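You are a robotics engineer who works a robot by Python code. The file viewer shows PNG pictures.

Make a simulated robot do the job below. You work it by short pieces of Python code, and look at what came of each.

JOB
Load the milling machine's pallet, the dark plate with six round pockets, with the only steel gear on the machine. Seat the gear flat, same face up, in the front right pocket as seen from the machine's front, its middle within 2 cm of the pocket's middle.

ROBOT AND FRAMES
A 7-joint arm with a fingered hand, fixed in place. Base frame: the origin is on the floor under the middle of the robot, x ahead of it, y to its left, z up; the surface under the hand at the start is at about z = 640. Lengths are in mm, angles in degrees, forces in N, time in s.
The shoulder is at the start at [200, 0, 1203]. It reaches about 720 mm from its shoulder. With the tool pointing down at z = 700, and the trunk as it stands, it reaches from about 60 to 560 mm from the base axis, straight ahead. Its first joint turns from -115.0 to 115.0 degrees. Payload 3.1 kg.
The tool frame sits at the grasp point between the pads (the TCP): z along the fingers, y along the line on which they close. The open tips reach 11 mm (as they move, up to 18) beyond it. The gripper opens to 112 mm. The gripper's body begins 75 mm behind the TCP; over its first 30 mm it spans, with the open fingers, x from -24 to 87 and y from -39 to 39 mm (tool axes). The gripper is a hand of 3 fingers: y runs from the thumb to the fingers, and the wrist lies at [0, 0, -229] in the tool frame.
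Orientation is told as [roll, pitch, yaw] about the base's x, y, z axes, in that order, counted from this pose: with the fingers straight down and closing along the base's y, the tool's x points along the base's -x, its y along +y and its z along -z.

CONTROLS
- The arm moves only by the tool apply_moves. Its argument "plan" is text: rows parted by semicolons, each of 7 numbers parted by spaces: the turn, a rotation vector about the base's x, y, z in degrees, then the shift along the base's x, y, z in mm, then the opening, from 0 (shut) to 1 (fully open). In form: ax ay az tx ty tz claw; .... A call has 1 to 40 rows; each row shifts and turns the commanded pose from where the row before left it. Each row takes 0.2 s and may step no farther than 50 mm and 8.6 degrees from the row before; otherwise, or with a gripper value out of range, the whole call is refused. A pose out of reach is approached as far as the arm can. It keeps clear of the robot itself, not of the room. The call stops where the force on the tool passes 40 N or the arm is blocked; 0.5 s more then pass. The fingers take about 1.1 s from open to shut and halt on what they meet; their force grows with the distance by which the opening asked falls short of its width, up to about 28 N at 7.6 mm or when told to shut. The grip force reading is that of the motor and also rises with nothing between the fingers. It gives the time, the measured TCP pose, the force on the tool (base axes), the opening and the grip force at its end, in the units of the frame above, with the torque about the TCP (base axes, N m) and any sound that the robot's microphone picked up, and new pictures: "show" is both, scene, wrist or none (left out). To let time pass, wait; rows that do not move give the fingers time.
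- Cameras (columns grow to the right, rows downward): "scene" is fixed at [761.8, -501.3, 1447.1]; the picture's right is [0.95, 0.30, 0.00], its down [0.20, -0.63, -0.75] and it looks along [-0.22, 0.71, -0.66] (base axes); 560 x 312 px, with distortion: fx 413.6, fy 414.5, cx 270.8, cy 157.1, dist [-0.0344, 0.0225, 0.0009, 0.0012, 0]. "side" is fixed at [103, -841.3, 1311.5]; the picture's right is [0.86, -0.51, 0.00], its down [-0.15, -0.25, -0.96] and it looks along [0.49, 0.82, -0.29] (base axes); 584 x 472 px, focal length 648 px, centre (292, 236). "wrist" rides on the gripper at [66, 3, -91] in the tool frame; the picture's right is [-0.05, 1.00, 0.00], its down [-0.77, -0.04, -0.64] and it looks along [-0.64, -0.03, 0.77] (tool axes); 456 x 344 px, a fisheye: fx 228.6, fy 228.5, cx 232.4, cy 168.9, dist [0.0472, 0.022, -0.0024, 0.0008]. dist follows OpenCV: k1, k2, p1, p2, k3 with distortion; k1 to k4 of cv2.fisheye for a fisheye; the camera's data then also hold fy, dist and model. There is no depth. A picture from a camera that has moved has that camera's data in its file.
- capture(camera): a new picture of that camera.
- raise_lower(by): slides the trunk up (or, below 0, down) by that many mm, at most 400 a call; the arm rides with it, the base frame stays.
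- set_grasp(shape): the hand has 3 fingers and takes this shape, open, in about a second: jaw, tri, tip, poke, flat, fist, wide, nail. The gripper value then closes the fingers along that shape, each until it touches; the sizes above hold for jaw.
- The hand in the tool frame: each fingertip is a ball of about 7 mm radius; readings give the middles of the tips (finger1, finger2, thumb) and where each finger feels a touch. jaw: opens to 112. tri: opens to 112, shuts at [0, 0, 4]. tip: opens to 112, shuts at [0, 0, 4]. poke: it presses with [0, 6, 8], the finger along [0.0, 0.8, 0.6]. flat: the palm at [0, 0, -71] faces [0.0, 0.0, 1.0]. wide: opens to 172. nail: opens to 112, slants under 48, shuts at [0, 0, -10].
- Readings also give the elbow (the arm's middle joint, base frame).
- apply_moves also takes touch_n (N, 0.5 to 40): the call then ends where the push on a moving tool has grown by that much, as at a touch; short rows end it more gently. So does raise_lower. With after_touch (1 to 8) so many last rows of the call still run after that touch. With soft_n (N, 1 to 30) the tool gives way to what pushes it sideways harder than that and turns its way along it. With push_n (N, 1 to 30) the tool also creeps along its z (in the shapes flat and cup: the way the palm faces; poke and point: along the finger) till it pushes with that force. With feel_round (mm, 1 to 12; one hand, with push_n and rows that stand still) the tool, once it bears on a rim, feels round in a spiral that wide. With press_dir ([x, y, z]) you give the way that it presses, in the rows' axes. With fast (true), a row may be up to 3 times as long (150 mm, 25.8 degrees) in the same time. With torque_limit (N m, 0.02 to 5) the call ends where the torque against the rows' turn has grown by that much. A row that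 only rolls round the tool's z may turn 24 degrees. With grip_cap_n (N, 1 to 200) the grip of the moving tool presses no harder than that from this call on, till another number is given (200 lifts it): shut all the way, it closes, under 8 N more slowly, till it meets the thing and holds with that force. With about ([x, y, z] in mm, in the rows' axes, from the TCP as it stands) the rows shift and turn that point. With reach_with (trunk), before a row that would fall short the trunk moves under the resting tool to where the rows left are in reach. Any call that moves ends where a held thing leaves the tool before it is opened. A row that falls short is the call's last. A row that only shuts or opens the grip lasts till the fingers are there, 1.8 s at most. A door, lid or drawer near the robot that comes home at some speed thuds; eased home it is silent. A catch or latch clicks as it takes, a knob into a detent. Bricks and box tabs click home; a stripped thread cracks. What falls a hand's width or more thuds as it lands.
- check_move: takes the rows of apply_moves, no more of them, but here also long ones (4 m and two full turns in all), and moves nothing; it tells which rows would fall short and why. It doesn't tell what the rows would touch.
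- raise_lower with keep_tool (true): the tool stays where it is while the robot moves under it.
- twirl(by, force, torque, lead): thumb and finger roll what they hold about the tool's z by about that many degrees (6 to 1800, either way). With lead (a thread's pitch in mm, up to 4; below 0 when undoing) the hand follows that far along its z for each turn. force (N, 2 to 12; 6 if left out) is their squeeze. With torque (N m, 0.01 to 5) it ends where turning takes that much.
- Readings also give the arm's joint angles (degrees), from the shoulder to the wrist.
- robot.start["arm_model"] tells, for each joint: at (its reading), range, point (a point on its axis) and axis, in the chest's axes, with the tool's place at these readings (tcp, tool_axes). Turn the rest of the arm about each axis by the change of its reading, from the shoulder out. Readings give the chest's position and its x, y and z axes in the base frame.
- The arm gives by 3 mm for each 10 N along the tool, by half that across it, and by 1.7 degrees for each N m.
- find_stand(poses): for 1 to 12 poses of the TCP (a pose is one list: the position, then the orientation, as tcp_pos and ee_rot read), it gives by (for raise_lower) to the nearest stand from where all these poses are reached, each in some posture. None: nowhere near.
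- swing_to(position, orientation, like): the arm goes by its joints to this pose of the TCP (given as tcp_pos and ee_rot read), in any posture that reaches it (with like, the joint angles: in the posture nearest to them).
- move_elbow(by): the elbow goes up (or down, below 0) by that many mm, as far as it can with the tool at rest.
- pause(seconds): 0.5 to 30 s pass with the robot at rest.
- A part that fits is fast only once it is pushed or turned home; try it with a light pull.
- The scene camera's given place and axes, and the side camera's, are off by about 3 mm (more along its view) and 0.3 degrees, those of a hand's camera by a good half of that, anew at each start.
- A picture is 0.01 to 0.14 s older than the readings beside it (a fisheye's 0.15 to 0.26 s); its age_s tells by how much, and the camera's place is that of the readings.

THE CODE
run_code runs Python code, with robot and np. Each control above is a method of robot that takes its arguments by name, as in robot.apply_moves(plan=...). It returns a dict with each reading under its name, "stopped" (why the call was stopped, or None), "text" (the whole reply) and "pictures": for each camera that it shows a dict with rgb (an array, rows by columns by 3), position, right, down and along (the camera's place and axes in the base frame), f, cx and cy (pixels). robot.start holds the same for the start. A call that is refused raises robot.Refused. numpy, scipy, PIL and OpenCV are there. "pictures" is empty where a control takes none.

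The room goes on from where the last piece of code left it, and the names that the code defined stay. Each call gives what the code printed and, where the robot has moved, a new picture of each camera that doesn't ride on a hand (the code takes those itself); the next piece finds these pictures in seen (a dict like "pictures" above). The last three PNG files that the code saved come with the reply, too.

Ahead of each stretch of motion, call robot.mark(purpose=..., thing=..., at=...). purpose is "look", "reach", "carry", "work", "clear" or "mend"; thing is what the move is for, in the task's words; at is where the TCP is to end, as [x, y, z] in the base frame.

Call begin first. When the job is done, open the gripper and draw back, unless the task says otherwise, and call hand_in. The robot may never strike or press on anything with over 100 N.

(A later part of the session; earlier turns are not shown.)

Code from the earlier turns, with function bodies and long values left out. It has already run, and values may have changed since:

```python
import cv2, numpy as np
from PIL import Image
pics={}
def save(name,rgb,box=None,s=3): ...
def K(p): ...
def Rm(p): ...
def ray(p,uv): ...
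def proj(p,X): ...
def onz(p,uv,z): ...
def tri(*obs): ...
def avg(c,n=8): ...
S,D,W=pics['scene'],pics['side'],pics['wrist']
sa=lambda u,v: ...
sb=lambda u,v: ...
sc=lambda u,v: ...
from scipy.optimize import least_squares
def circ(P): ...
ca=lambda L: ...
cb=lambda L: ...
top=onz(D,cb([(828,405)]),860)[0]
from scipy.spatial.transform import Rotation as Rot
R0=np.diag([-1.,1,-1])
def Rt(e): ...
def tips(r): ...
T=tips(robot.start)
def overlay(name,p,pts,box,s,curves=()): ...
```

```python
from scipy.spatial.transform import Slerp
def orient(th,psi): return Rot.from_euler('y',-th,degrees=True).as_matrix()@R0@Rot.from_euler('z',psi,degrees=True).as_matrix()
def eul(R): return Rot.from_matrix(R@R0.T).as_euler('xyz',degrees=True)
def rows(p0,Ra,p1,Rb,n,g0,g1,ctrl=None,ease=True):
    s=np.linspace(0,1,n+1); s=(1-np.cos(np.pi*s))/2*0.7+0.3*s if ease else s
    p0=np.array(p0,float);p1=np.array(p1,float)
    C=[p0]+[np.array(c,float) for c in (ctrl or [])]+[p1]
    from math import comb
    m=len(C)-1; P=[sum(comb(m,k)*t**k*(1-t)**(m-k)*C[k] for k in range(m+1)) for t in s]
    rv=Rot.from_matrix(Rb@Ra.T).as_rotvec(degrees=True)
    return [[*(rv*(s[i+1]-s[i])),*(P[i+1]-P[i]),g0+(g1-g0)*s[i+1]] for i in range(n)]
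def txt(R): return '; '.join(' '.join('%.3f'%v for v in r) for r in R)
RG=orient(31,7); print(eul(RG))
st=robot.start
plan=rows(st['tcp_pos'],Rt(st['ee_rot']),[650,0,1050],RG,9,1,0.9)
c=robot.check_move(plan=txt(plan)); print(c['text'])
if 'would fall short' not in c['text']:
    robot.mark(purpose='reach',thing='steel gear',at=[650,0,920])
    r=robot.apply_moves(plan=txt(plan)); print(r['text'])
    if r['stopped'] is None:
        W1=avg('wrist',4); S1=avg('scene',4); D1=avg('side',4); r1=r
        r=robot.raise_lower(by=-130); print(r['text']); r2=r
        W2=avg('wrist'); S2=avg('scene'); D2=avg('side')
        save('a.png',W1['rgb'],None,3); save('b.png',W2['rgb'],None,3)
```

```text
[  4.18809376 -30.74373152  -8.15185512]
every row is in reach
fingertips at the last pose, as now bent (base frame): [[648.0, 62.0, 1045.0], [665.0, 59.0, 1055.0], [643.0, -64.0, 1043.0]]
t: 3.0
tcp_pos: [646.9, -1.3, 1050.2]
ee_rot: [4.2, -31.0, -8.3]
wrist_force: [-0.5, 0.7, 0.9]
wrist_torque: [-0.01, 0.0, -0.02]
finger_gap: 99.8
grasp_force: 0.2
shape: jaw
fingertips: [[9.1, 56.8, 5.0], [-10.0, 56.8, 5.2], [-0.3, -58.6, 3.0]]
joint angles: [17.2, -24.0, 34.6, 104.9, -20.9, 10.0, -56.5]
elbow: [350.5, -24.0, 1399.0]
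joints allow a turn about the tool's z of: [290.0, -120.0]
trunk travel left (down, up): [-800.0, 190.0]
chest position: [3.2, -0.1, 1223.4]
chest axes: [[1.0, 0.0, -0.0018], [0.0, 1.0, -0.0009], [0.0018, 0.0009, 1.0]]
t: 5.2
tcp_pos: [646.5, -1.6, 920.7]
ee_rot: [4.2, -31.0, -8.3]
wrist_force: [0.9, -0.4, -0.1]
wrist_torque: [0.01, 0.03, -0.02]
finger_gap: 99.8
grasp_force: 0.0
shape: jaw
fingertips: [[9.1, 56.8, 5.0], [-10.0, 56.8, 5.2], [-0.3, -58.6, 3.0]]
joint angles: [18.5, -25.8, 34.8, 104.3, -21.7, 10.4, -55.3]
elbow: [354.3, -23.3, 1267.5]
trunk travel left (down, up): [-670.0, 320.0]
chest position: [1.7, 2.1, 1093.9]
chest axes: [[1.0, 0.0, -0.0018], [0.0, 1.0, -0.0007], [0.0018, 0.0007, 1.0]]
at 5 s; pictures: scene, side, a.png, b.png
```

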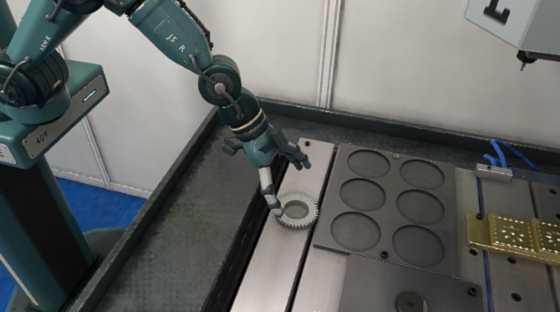

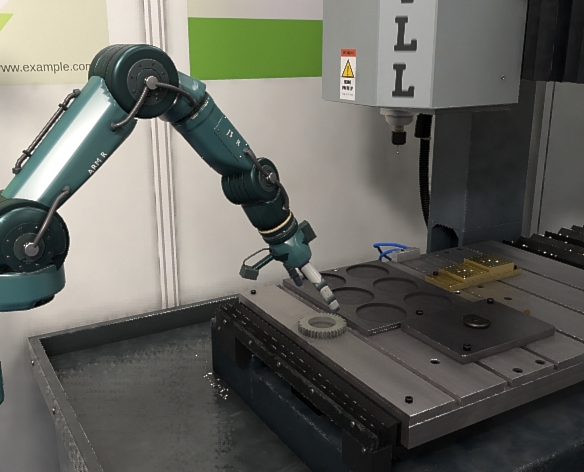

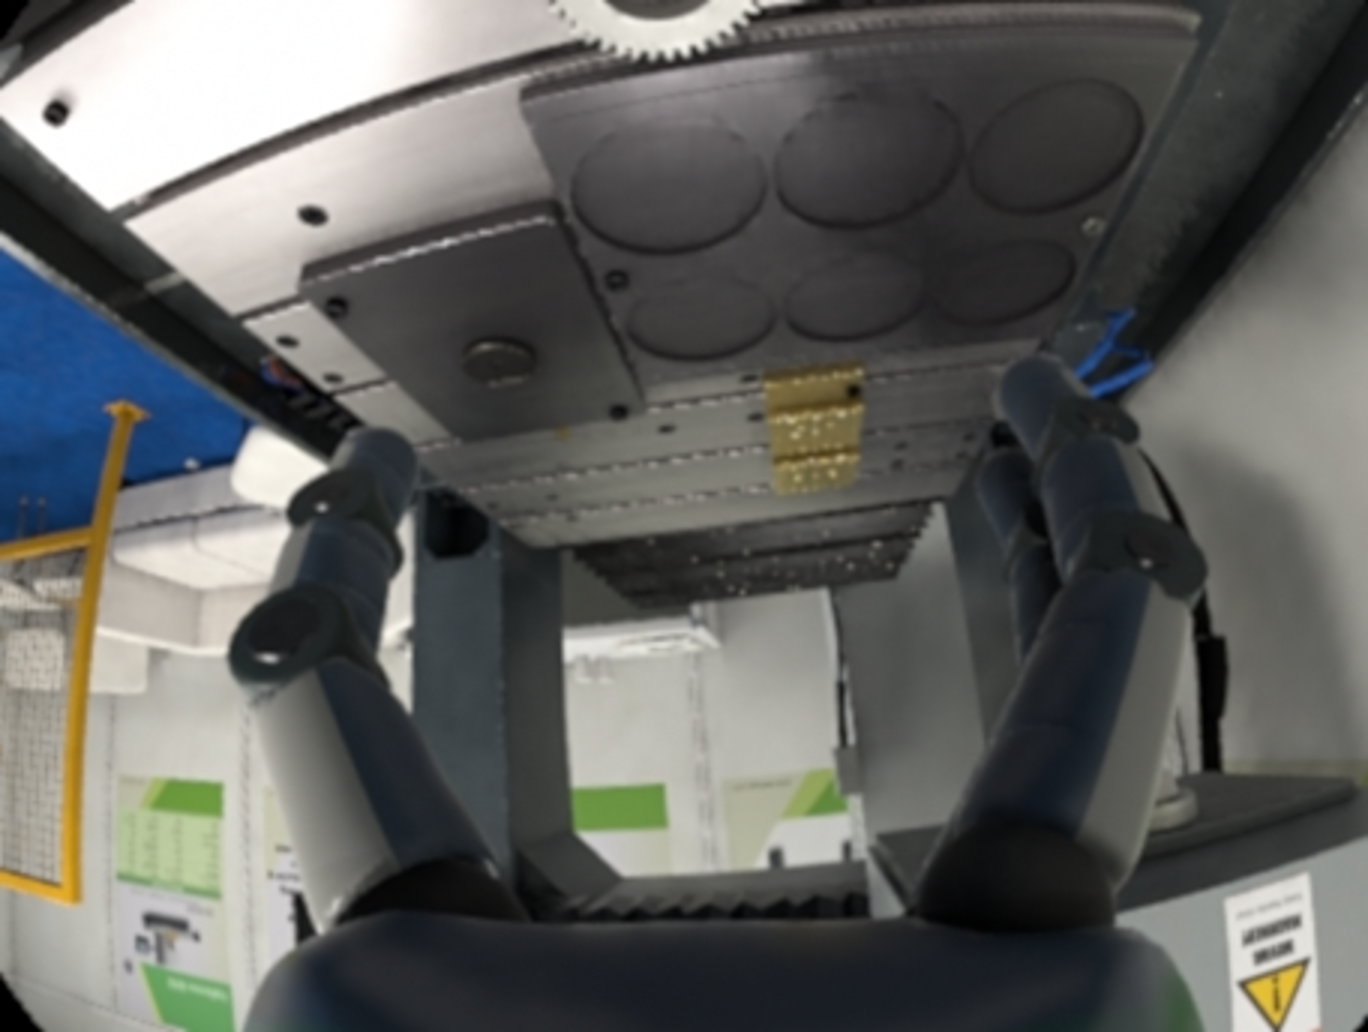

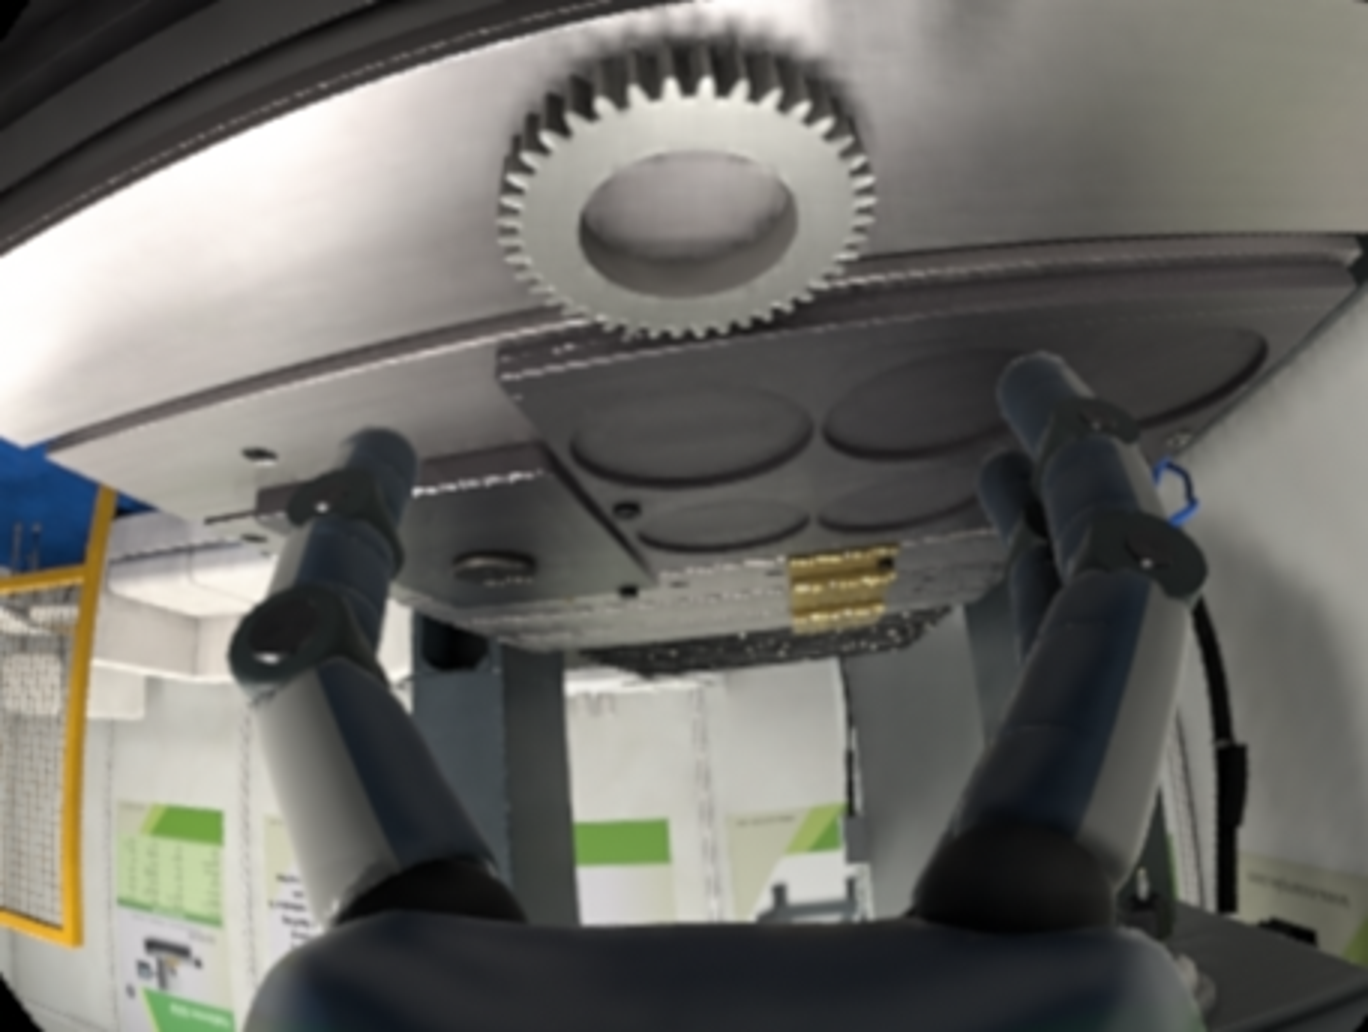

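```python
for w in (W,W1,W2): print(w['position'],w['along'],w['right'])
save('a.png',W2['rgb'],(150,0,310,180),7)
overlay('b.png',S2,tips(r2),(240,130,340,240),10)
overlay('c.png',D2,tips(r2),(260,250,370,350),10)
```

```text
[ 403.6  193.4 1139.1] [ 0.6346 -0.0295 -0.7722] [0.0466 0.9989 0.    ]
[ 544.     9.9 1095. ] [ 0.9364 -0.1074 -0.3343] [0.1442 0.9857 0.0871]
[543.1   9.9 965.4] [ 0.9359 -0.1087 -0.335 ] [0.1453 0.9856 0.086 ]
at 5 s; pictures: a.png, b.png, c.png
```

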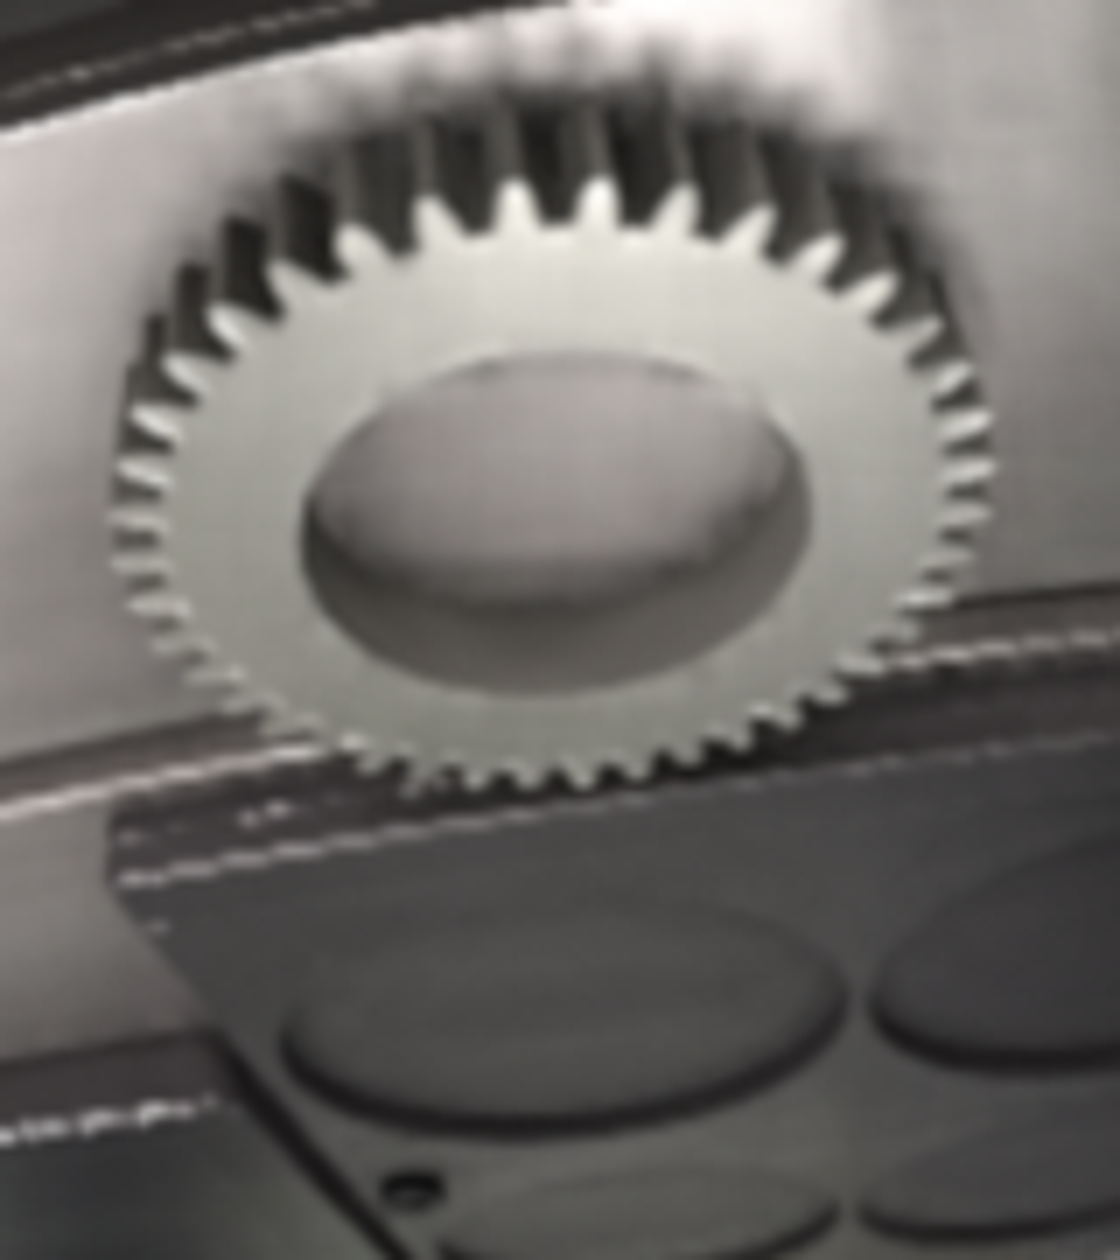

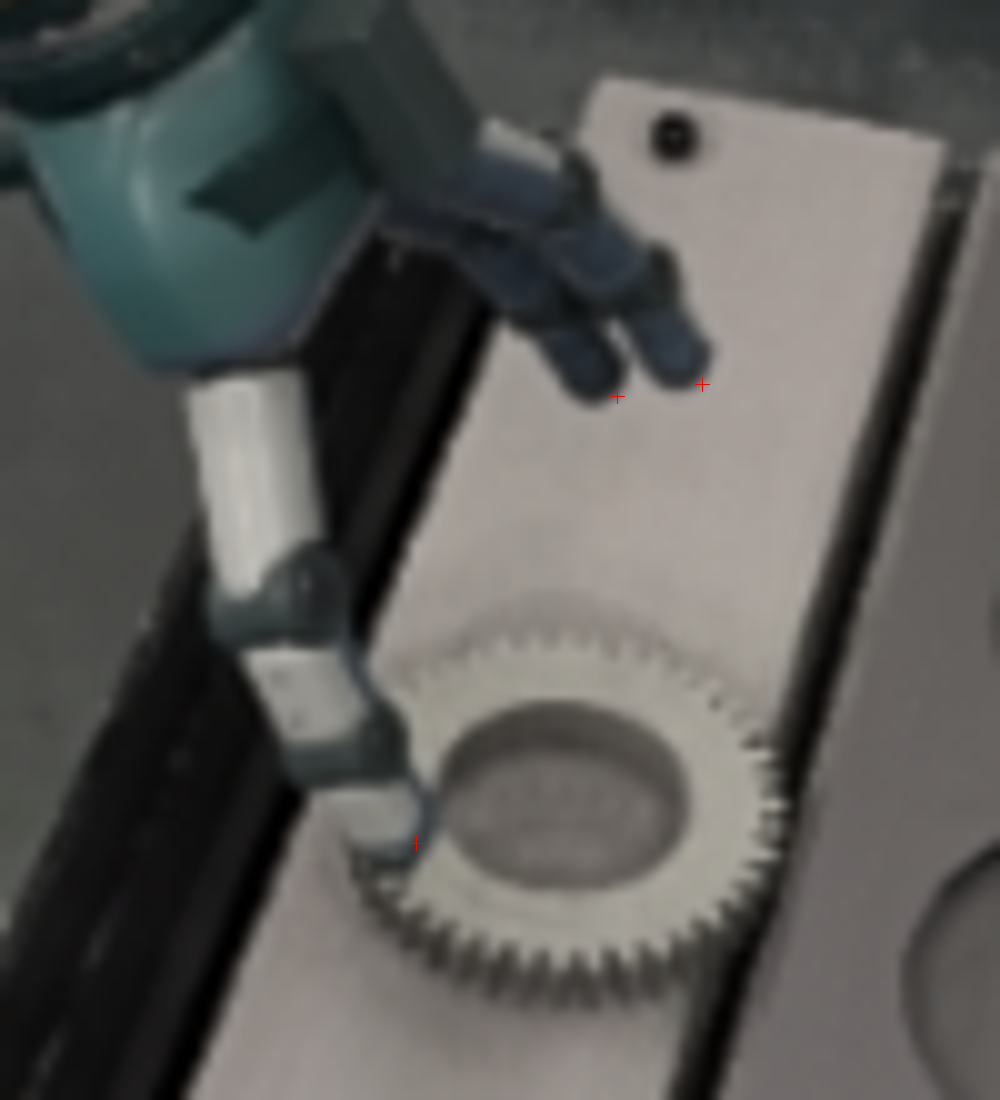

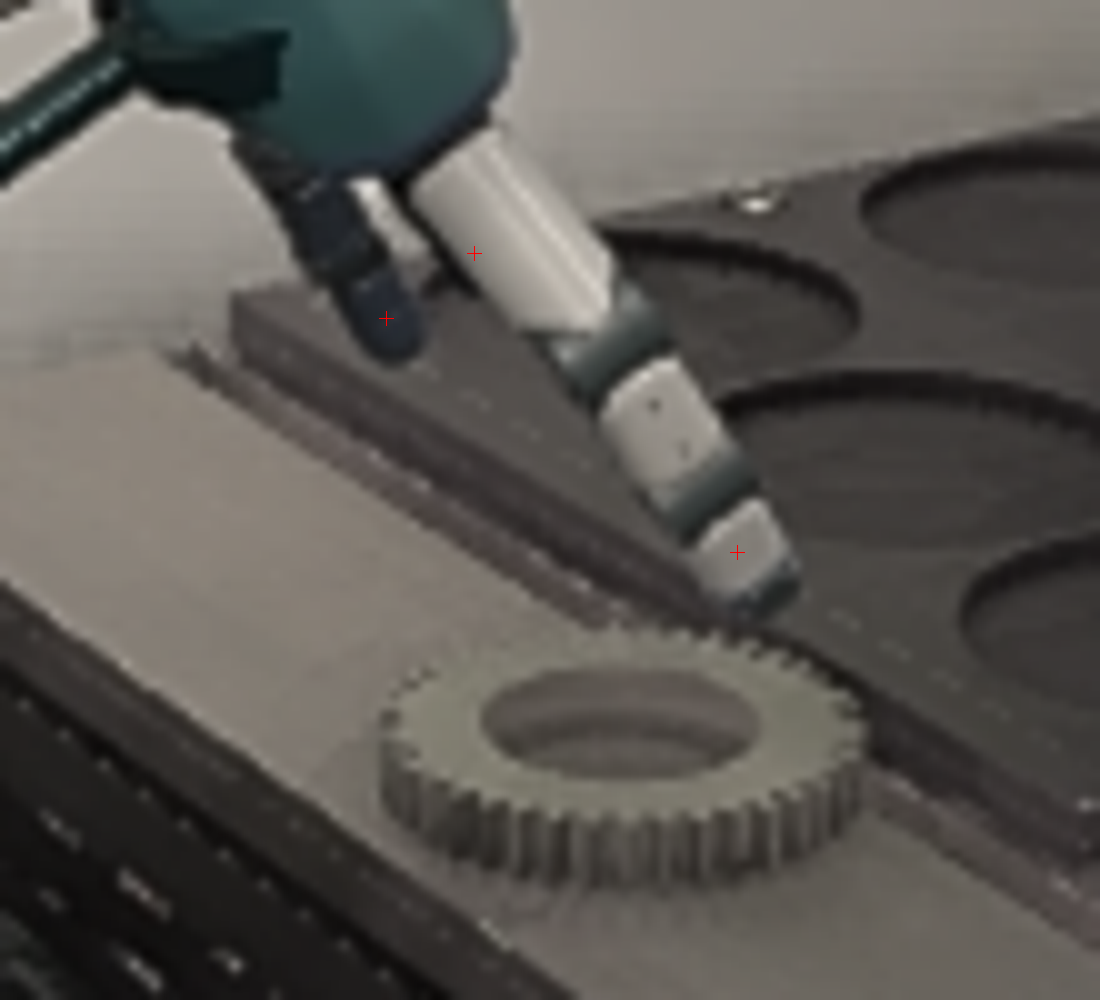

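```python
def cr(x0,y0,s): return lambda L:np.array([(x0+(u+.5)/s-.5,y0+(v+.5)/s-.5) for u,v in L])
w3=cr(0,0,3); w7=cr(150,0,7)
views={'S':S,'D':D,'W0':W,'W1':W1,'W2':W2}
reads={'W0':robot.start,'W1':r1,'W2':r2}
pts={'boltFL':{'S':sa(269,133),'D':sb(213,287),'W0':sc(737,494)},
 'boltFR':{'D':sb(835,716),'W0':sc(85,519),'W1':sc(57,112)},
 'pbR':{'S':sa(577,577),'D':sb(877,368),'W1':sc(616,280),'W2':sc(626,510)},
 'pbL':{'S':sa(625,184),'D':sb(541,200),'W0':sc(743,713),'W1':sc(1092,227),'W2':sc(1178,440)},
 'plb':{'S':sa(928,722),'D':sb(1160,321),'W1':sc(618,411),'W2':sc(628,591)},
 'plb2':{'D':sb(1067,507),'W0':sc(228,680),'W1':sc(336,307)},
 'brass':{'S':sa(957,424),'D':sb(941,211),'W0':sc(603,813),'W1':sc(854,391),'W2':sc(886,563)},
 'hole':{'D':sb(940,565),'W0':sc(220,622),'W1':sc(313,214),'W2':sc(259,455)},
 'pcorner':{'S':sa(294,536),'D':sb(671,443),'W1':sc(521,97),'W2':tuple(w7([(105,880)])[0])},
 'tcorner':{'S':sa(240,111),'D':sb(156,290),'W0':sc(776,453)}}
circs={'bore':{'S':ca([(184,295),(310,198),(441,297),(315,393),(220,228),(405,228),(405,366),(220,362)]),
   'D':cb([(231,322),(372,266),(513,325),(372,381),(275,282),(470,284),(470,365),(275,364)]),
   'W2':w7([(300,540),(560,349),(812,510),(540,696),(385,405),(745,392),(740,632),(365,648)])},
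 'outer':{'W2':w7([(515,178),(601,177),(342,230),(210,310),(132,410),(108,520),(128,607),(370,772),(585,790),(745,750),(950,603),(997,467),(968,367),(840,238),(692,185)])},
 'pocket':{'S':ca([(651,480),(875,314),(1162,550),(940,718),(720,358),(1080,392),(1105,668),(735,640)]),
   'D':cb([(709,215),(945,127),(1221,245),(980,330),(800,146),(1120,158),(1130,315),(800,297)]),
   'W2':w7([(279,1042),(540,1139),(850,995),(350,1108),(740,1098),(640,900)]),
   'W1':w3([(571,192),(665,254),(767,180),(678,115),(600,238),(735,233)])}}
tipobs=[(robot.start,'S',cr(190,10,10)([(487,353),(573,362),(297,655)]),[0,1,2]),(robot.start,'D',cr(130,160,10)([(228,415),(334,404),(545,554)]),[0,1,2]),
 (r2,'S',cr(240,130,10)([(591,373),(678,358),(393,825)]),[0,1,2]),(r2,'D',cr(260,250,10)([(392,332),(752,570)]),[0,2]),
 (robot.start,'W0',w3([(1066,395),(1036,483),(349,468)]),[0,1,2]),(r2,'W2',w3([(1037,395),(1009,483),(374,470)]),[0,1,2])]
def adj(p,d):
    q=dict(p); R=Rm(p); q['position']=p['position']+R.T@d[:3]
    R2=Rot.from_rotvec(d[3:],degrees=True).as_matrix()@R; q['right'],q['down'],q['along']=R2; return q
names=list(pts)
x0=np.r_[np.zeros(18),np.zeros(18),np.concatenate([tri(*[(views[k],v) for k,v in pts[n].items()])[0] for n in names]),[656,0,862,23.5,42],[769,-16,860,44.5],np.zeros(9)]
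def unpack(x):
    V={'S':adj(S,x[0:6]),'D':adj(D,x[6:12])}
    for i,k in enumerate(['W0','W1','W2']): V[k]=adj(views[k],x[12:18]+x[18+6*i:24+6*i])
    P=x[36:36+3*len(names)].reshape(-1,3); o=36+3*len(names)
    return V,P,x[o:o+5],x[o+5:o+9],x[o+9:].reshape(3,3)
def cres(p,uv,c,rad):
    X=onz(p,uv,c[2]); d=X[:,:2]-c[:2]; n=d/np.linalg.norm(d,axis=1,keepdims=True)
    Q=np.c_[c[:2]+n*rad,np.full(len(n),c[2])]; t=np.c_[-n[:,1],n[:,0],np.zeros(len(n))]
    a=proj(p,Q); b=proj(p,Q+t*.5)-a; b/=np.linalg.norm(b,axis=1,keepdims=True); e=np.array(uv)-a
    return e[:,0]*b[:,1]-e[:,1]*b[:,0]
def res(x):
    V,P,g,pk,dt=unpack(x); R=[]
    R+=[x[0:6]/[3,3,5,.3,.3,.3],x[6:12]/[3,3,5,.3,.3,.3],x[12:18]/[1.7,1.7,2.5,.2,.2,.2],x[18:36]/np.tile([.5,.5,.5,.08,.08,.08],3),dt.ravel()/0.7]
    for n,X in zip(names,P):
        for k,uv in pts[n].items(): R.append((proj(V[k],X)[0]-uv)/.5)
    for n,(c,rad) in {'bore':(g[:3],g[3]),'outer':(g[:3],g[4]),'pocket':(pk[:3],pk[3])}.items():
        for k,uv in circs[n].items(): R.append(cres(V[k],uv,c,rad)/.4)
    for rd,k,uv,ix in tipobs:
        T=np.array(rd['tcp_pos'])+(np.array(rd['fingertips'])+dt)@Rt(rd['ee_rot']).T
        R.append(((proj(V[k],T[ix])-uv)/(2. if k[0]=='W' else .6)).ravel())
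    return np.concatenate(R)
f=least_squares(res,x0,loss='soft_l1'); V,P,g,pk,dt=unpack(f.x)
np.set_printoptions(suppress=True,precision=2)
sd=np.sqrt(np.diag(np.linalg.inv(f.jac.T@f.jac)))
print(np.sqrt(np.mean(f.fun**2)),f.x[:36].reshape(6,6)); print(dict(zip(names,P.round(1).tolist()))); print('gear',g,'pocket',pk,sd[-18:-9],dt)
def ring(c,r,n=72): a=np.linspace(0,2*np.pi,n,endpoint=False); return np.c_[c[0]+r*np.cos(a),c[1]+r*np.sin(a),np.full(n,c[2])]
overlay('a.png',V['W2'],[],(150,0,310,180),7,[ring(g,g[3]),ring(g,g[4]),ring(g[:3]-[0,0,12],g[3]),ring(g[:3]-[0,0,12],g[4]),ring(pk,pk[3]),ring(pk[:3]-[0,0,5],pk[3])])
overlay('b.png',V['D'],[],(285,290,420,350),10,[ring(g,g[3]),ring(g,g[4]),ring(g[:3]-[0,0,12],g[4]),ring(pk,pk[3]),ring(pk[:3]-[0,0,5],pk[3])])
print(tips(r2))
```

```text
0.599176596748001 [[ 0.86  1.04  0.84  0.22 -0.29 -0.43]
 [-0.23 -0.45  0.78 -0.09  0.03 -0.12]
 [-1.12 -0.1   1.44  0.17 -0.01  0.09]
 [-0.4   0.53  0.28  0.02  0.04 -0.02]
 [-0.1  -0.44 -0.34 -0.1  -0.01  0.03]
 [ 0.43 -0.04  0.09  0.1  -0.03  0.01]]
{'boltFL': [632.4, 201.7, 853.1], 'boltFR': [632.2, -254.2, 852.6], 'pbR': [824.5, -55.5, 863.1], 'pbL': [825.5, 204.4, 862.6], 'plb': [960.9, -88.6, 867.9], 'plb2': [789.6, -202.5, 868.1], 'brass': [983.8, 77.9, 864.8], 'hole': [739.7, -187.8, 850.0], 'pcorner': [705.3, -65.5, 859.5], 'tcorner': [611.0, 222.3, 848.2]}
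gear [658.27  -0.8  861.64  23.83  41.17] pocket [771.27 -17.25 860.06  44.54] [0.73 0.72 0.73 0.16 0.26 0.9  0.82 0.86 0.21] [[-0.15  0.37 -0.27]
 [ 0.24  0.22  0.01]
 [ 0.24 -0.49  0.15]]
[[647.43  55.88 915.3 ]
 [663.74  53.52 924.97]
 [642.06 -59.79 914.61]]
at 5 s; pictures: a.png, b.png
```

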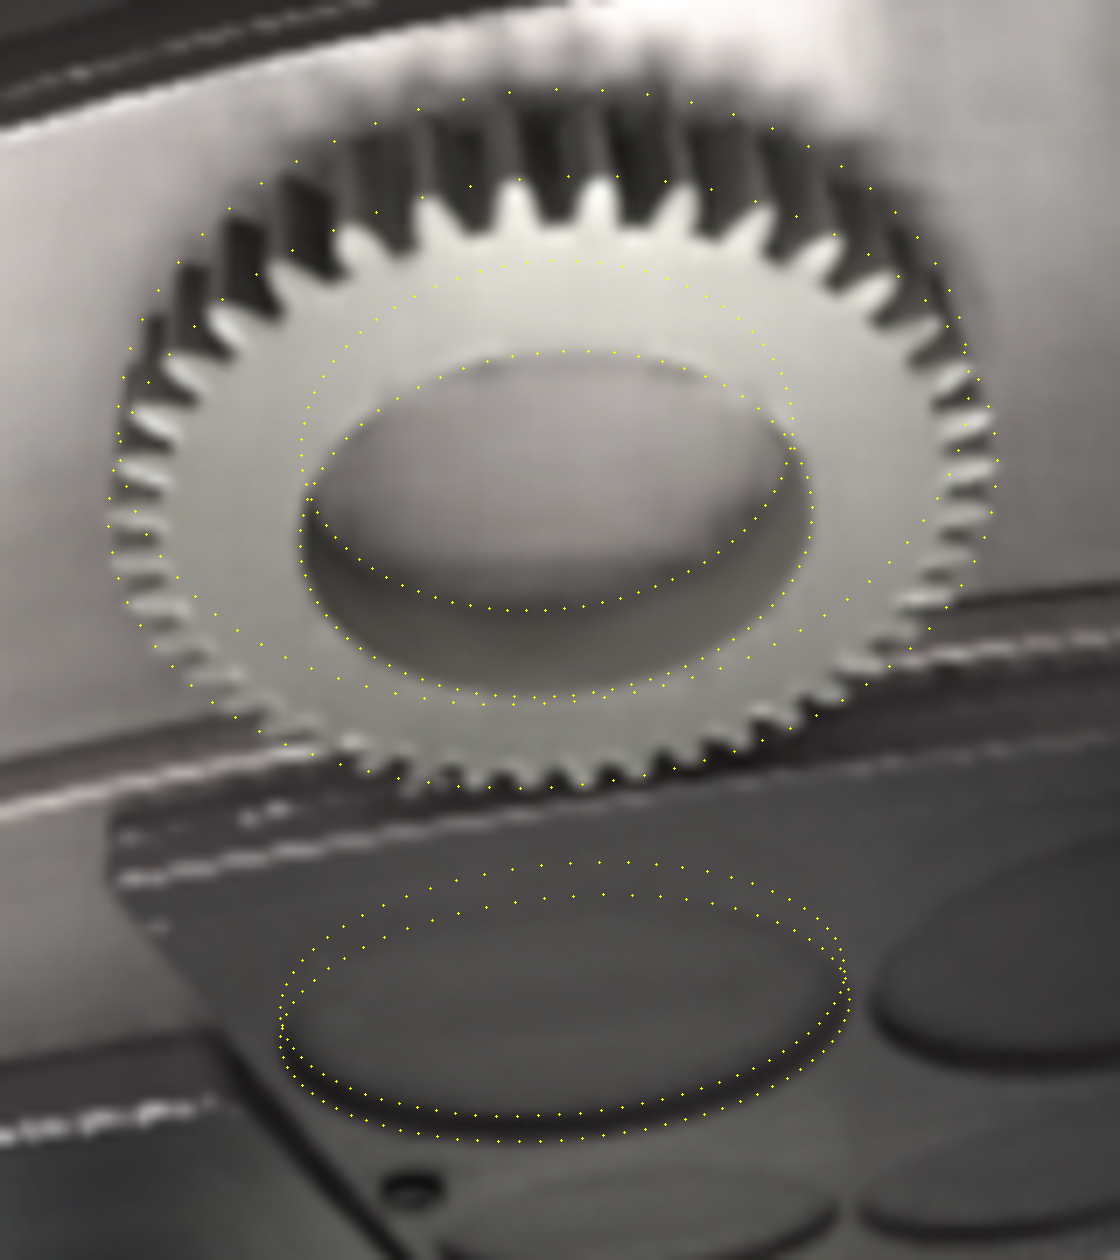

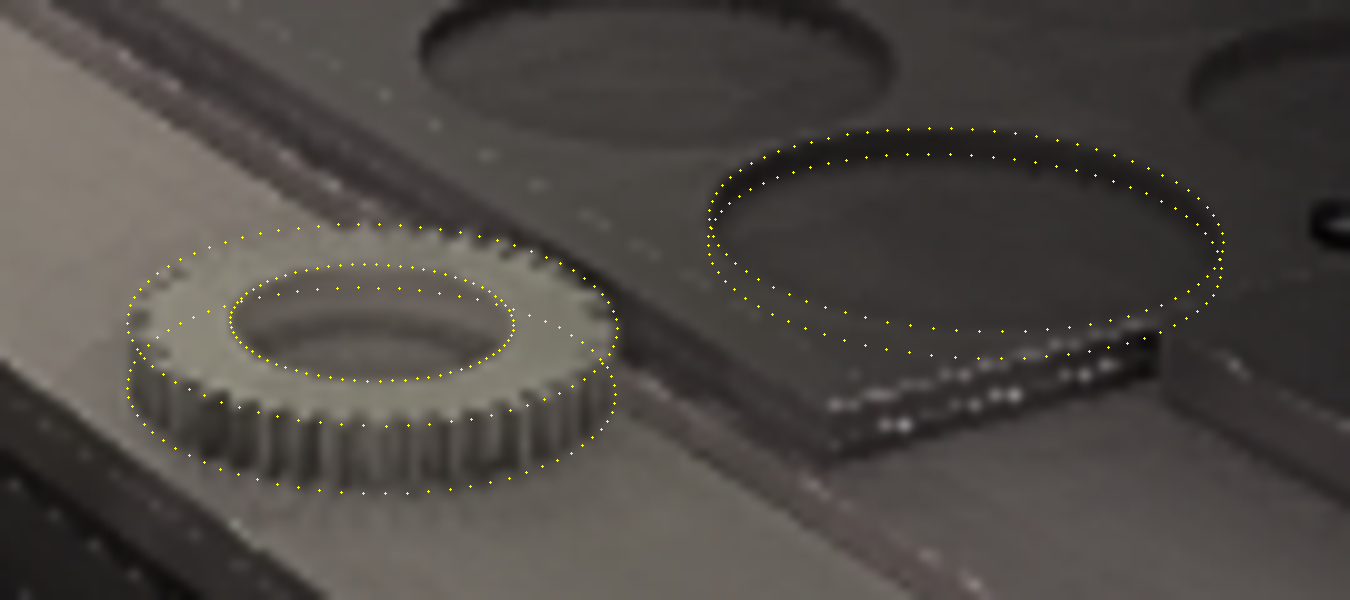

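```python
mid=np.array([4.9,-0.7,4.1])
Gp=np.array([658.3,-0.8,859.5])
Rc=Rt(r['ee_rot']); tgt=Gp-Rc@mid; print(tgt)
robot.mark(purpose='reach',thing='steel gear',at=tgt.round(1).tolist())
p0=np.array(r['tcp_pos'])
plan=rows(p0,Rc,tgt+[0,0,8],Rc,5,0.9,0.88,ctrl=[tgt+[0,0,30]])
r=robot.apply_moves(plan=txt(plan)); print(r['text']); print(tips(r))
if r['stopped'] is None:
    Rc=Rt(r['ee_rot']); tgt=Gp-Rc@mid
    plan=rows(r['tcp_pos'],Rc,tgt,Rc,3,0.88,0.88,ease=False)
    r=robot.apply_moves(plan=txt(plan),touch_n=4); print(r['text']); print(tips(r))
r3=r; W3=adj(avg('wrist'),f.x[12:18]); S3=adj(avg('scene'),f.x[0:6]); D3=adj(avg('side'),f.x[6:12])
cur=[ring(g,g[3]),ring(g,g[4])]
overlay('a.png',W3,tips(r),(80,70,400,230),4,cur)
overlay('b.png',S3,tips(r),(250,160,350,250),10,cur)
overlay('c.png',D3,tips(r),(270,280,380,360),10,cur)
```

```text
[660.4   -0.7  865.57]
t: 6.7
tcp_pos: [659.3, -0.8, 872.5]
ee_rot: [4.2, -31.0, -8.3]
wrist_force: [0.2, -0.2, 1.0]
wrist_torque: [0.02, -0.04, 0.03]
finger_gap: 99.1
grasp_force: 0.0
shape: jaw
fingertips: [[9.9, 55.9, 5.1], [-9.8, 55.3, 4.8], [0.0, -57.1, 2.9]]
joint angles: [8.8, -12.2, 43.9, 102.4, -36.5, 3.0, -43.6]
elbow: [385.1, -9.2, 1243.4]
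joints allow a turn about the tool's z of: [300.0, -130.0]
trunk travel left (down, up): [-670.0, 320.0]
chest position: [2.0, 2.5, 1093.9]
chest axes: [[1.0, 0.0, -0.0021], [0.0, 1.0, -0.0011], [0.0021, 0.0011, 1.0]]
[[659.51  55.89 866.55]
 [676.    52.85 876.92]
 [654.72 -57.47 866.44]]
t: 7.8
tcp_pos: [662.1, 0.3, 867.3]
ee_rot: [4.2, -31.0, -8.3]
wrist_force: [0.0, 0.2, -0.1]
wrist_torque: [-0.02, 0.01, 0.01]
finger_gap: 99.0
grasp_force: 0.0
shape: jaw
fingertips: [[9.9, 55.9, 5.1], [-9.8, 55.3, 4.8], [0.0, -57.1, 2.9]]
joint angles: [6.3, -8.7, 45.3, 101.8, -38.3, 2.1, -42.5]
elbow: [389.4, -7.4, 1235.0]
joints allow a turn about the tool's z of: [310.0, -140.0]
trunk travel left (down, up): [-670.0, 320.0]
chest position: [2.0, 2.4, 1093.9]
chest axes: [[1.0, 0.0, -0.0021], [0.0, 1.0, -0.001], [0.0021, 0.001, 1.0]]
[[662.31  56.99 861.35]
 [678.8   53.95 871.72]
 [657.52 -56.37 861.24]]
at 8 s; pictures: scene, side, a.png, b.png, c.png
```

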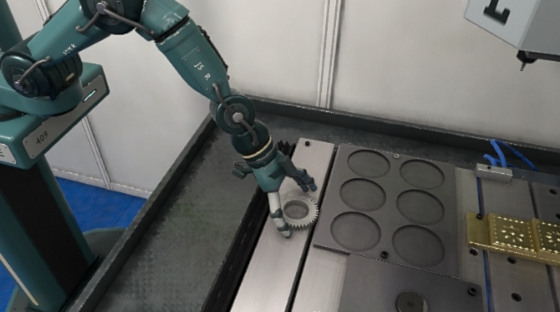

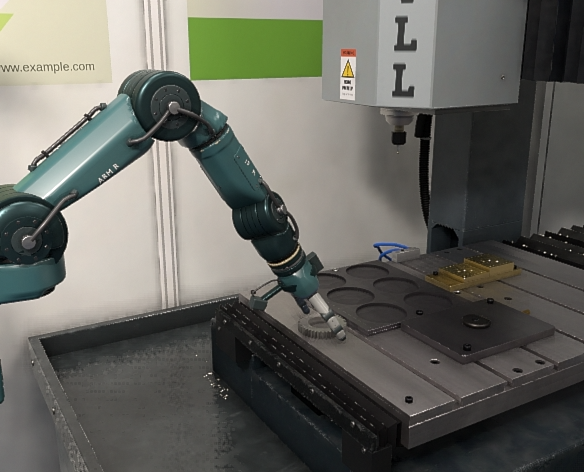

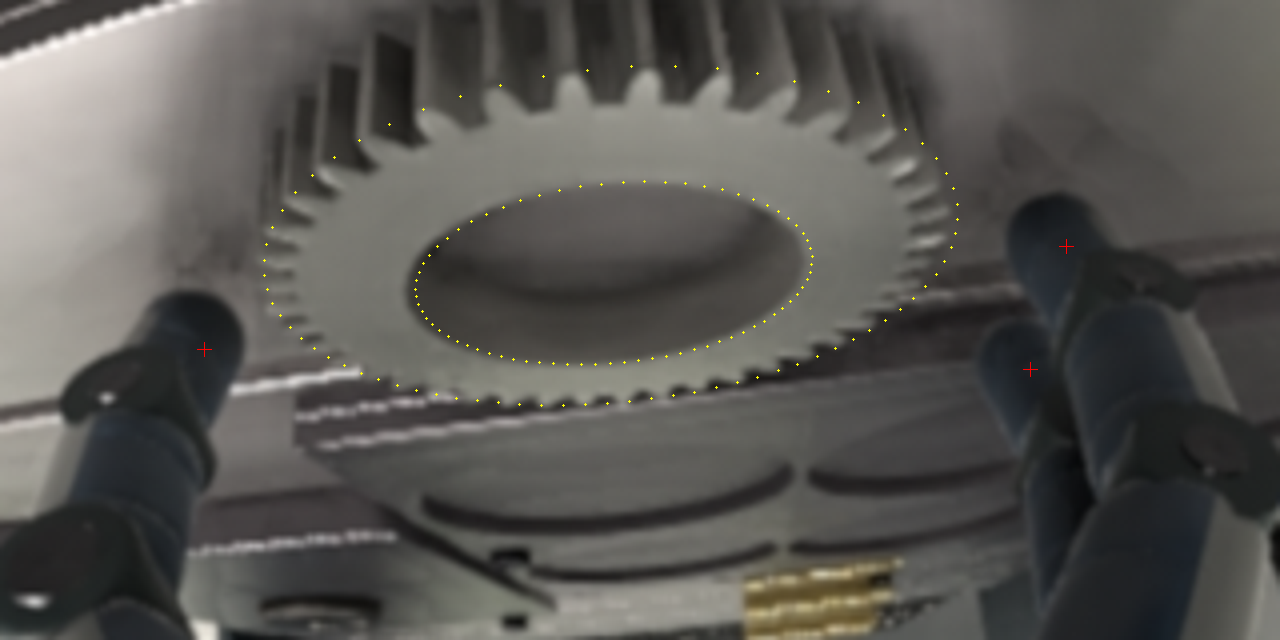

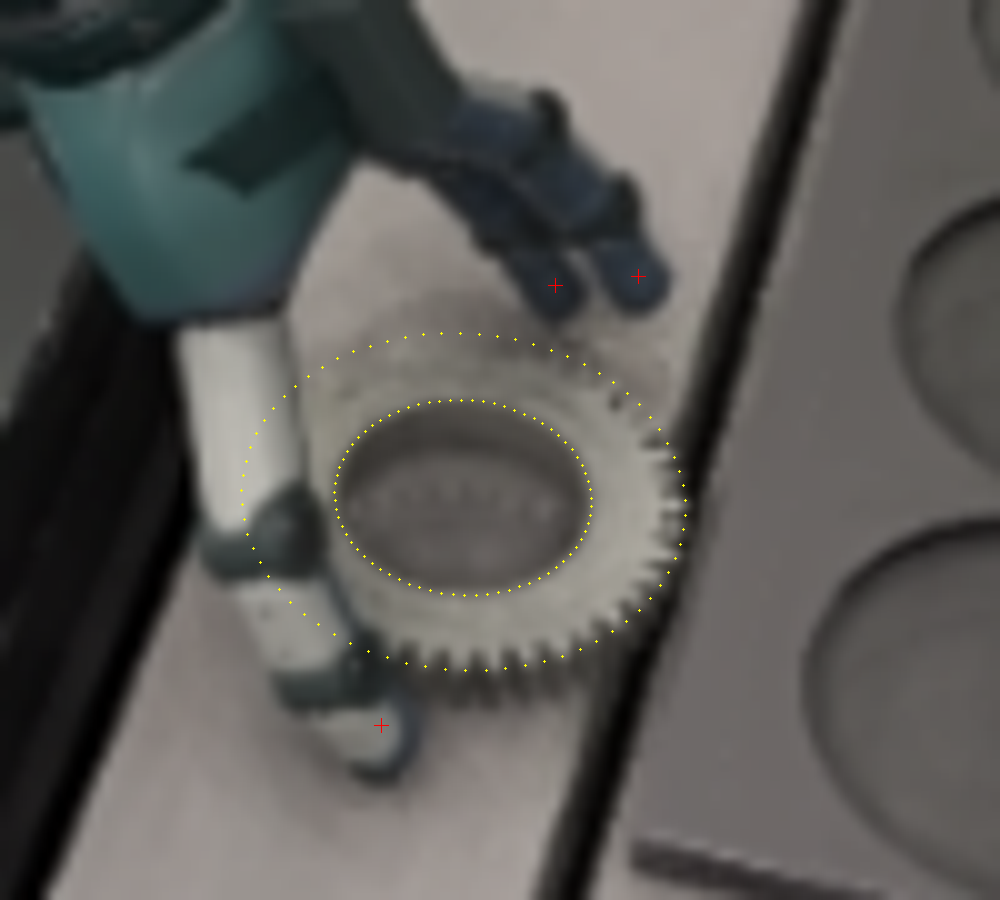

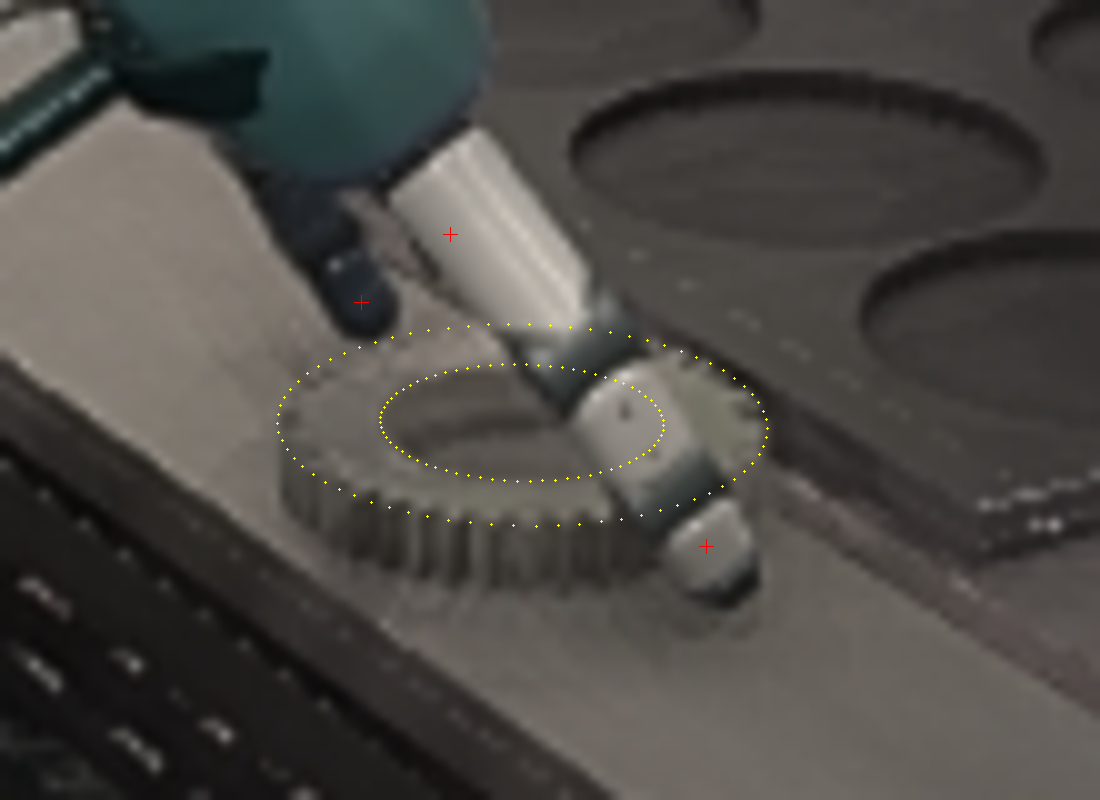

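```python
robot.mark(purpose='reach',thing='steel gear',at=[660.4,-0.7,865.2])
r=robot.apply_moves(plan="0 0 0 -1.0 -0.5 -1.2 0.83; 0 0 0 0 0 0 0.77; 0 0 0 0 0 0 0.72; 0 0 0 0 0 0 0.665; 0 0 0 0 0 0 0.665"); print(r['text']); print(tips(r))
def shots(r,cur,bS=(250,160,350,250),bD=(270,280,380,360),s=10):
    Wn=adj(avg('wrist'),f.x[12:18]); Sn=adj(avg('scene'),f.x[0:6]); Dn=adj(avg('side'),f.x[6:12])
    overlay('a.png',Wn,tips(r),(80,60,400,230),4,cur)
    overlay('b.png',Sn,tips(r),bS,s,cur)
    overlay('c.png',Dn,tips(r),bD,s,cur)
    return Wn,Sn,Dn
r4=r; W4,S4,D4=shots(r,cur)
```

```text
t: 9.6
tcp_pos: [660.1, -1.3, 866.3]
ee_rot: [4.2, -31.0, -8.2]
wrist_force: [0.4, 0.4, 0.2]
mean force: [0.19, -0.71, 1.42]
wrist_torque: [-0.05, -0.03, -0.07]
finger_gap: 76.7
grasp_force: 6.6
shape: jaw
fingertips: [[9.9, 47.8, 5.0], [-10.5, 40.7, 5.2], [0.1, -43.9, 4.7]]
touch: [[10.3, 42.5, 4.5], -, [-0.3, -37.9, 4.7]]
joint angles: [4.4, -5.9, 45.0, 102.6, -39.4, 1.3, -42.2]
elbow: [388.6, -4.8, 1236.1]
joints allow a turn about the tool's z of: [310.0, -140.0]
trunk travel left (down, up): [-670.0, 320.0]
chest position: [1.8, 2.4, 1093.8]
chest axes: [[1.0, 0.0001, -0.0019], [-0.0001, 1.0, -0.001], [0.0019, 0.001, 1.0]]
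[[659.31  47.35 859.93]
 [675.98  37.81 869.82]
 [657.85 -44.86 859.47]]
at 10 s; pictures: scene, side, a.png, b.png, c.png
```

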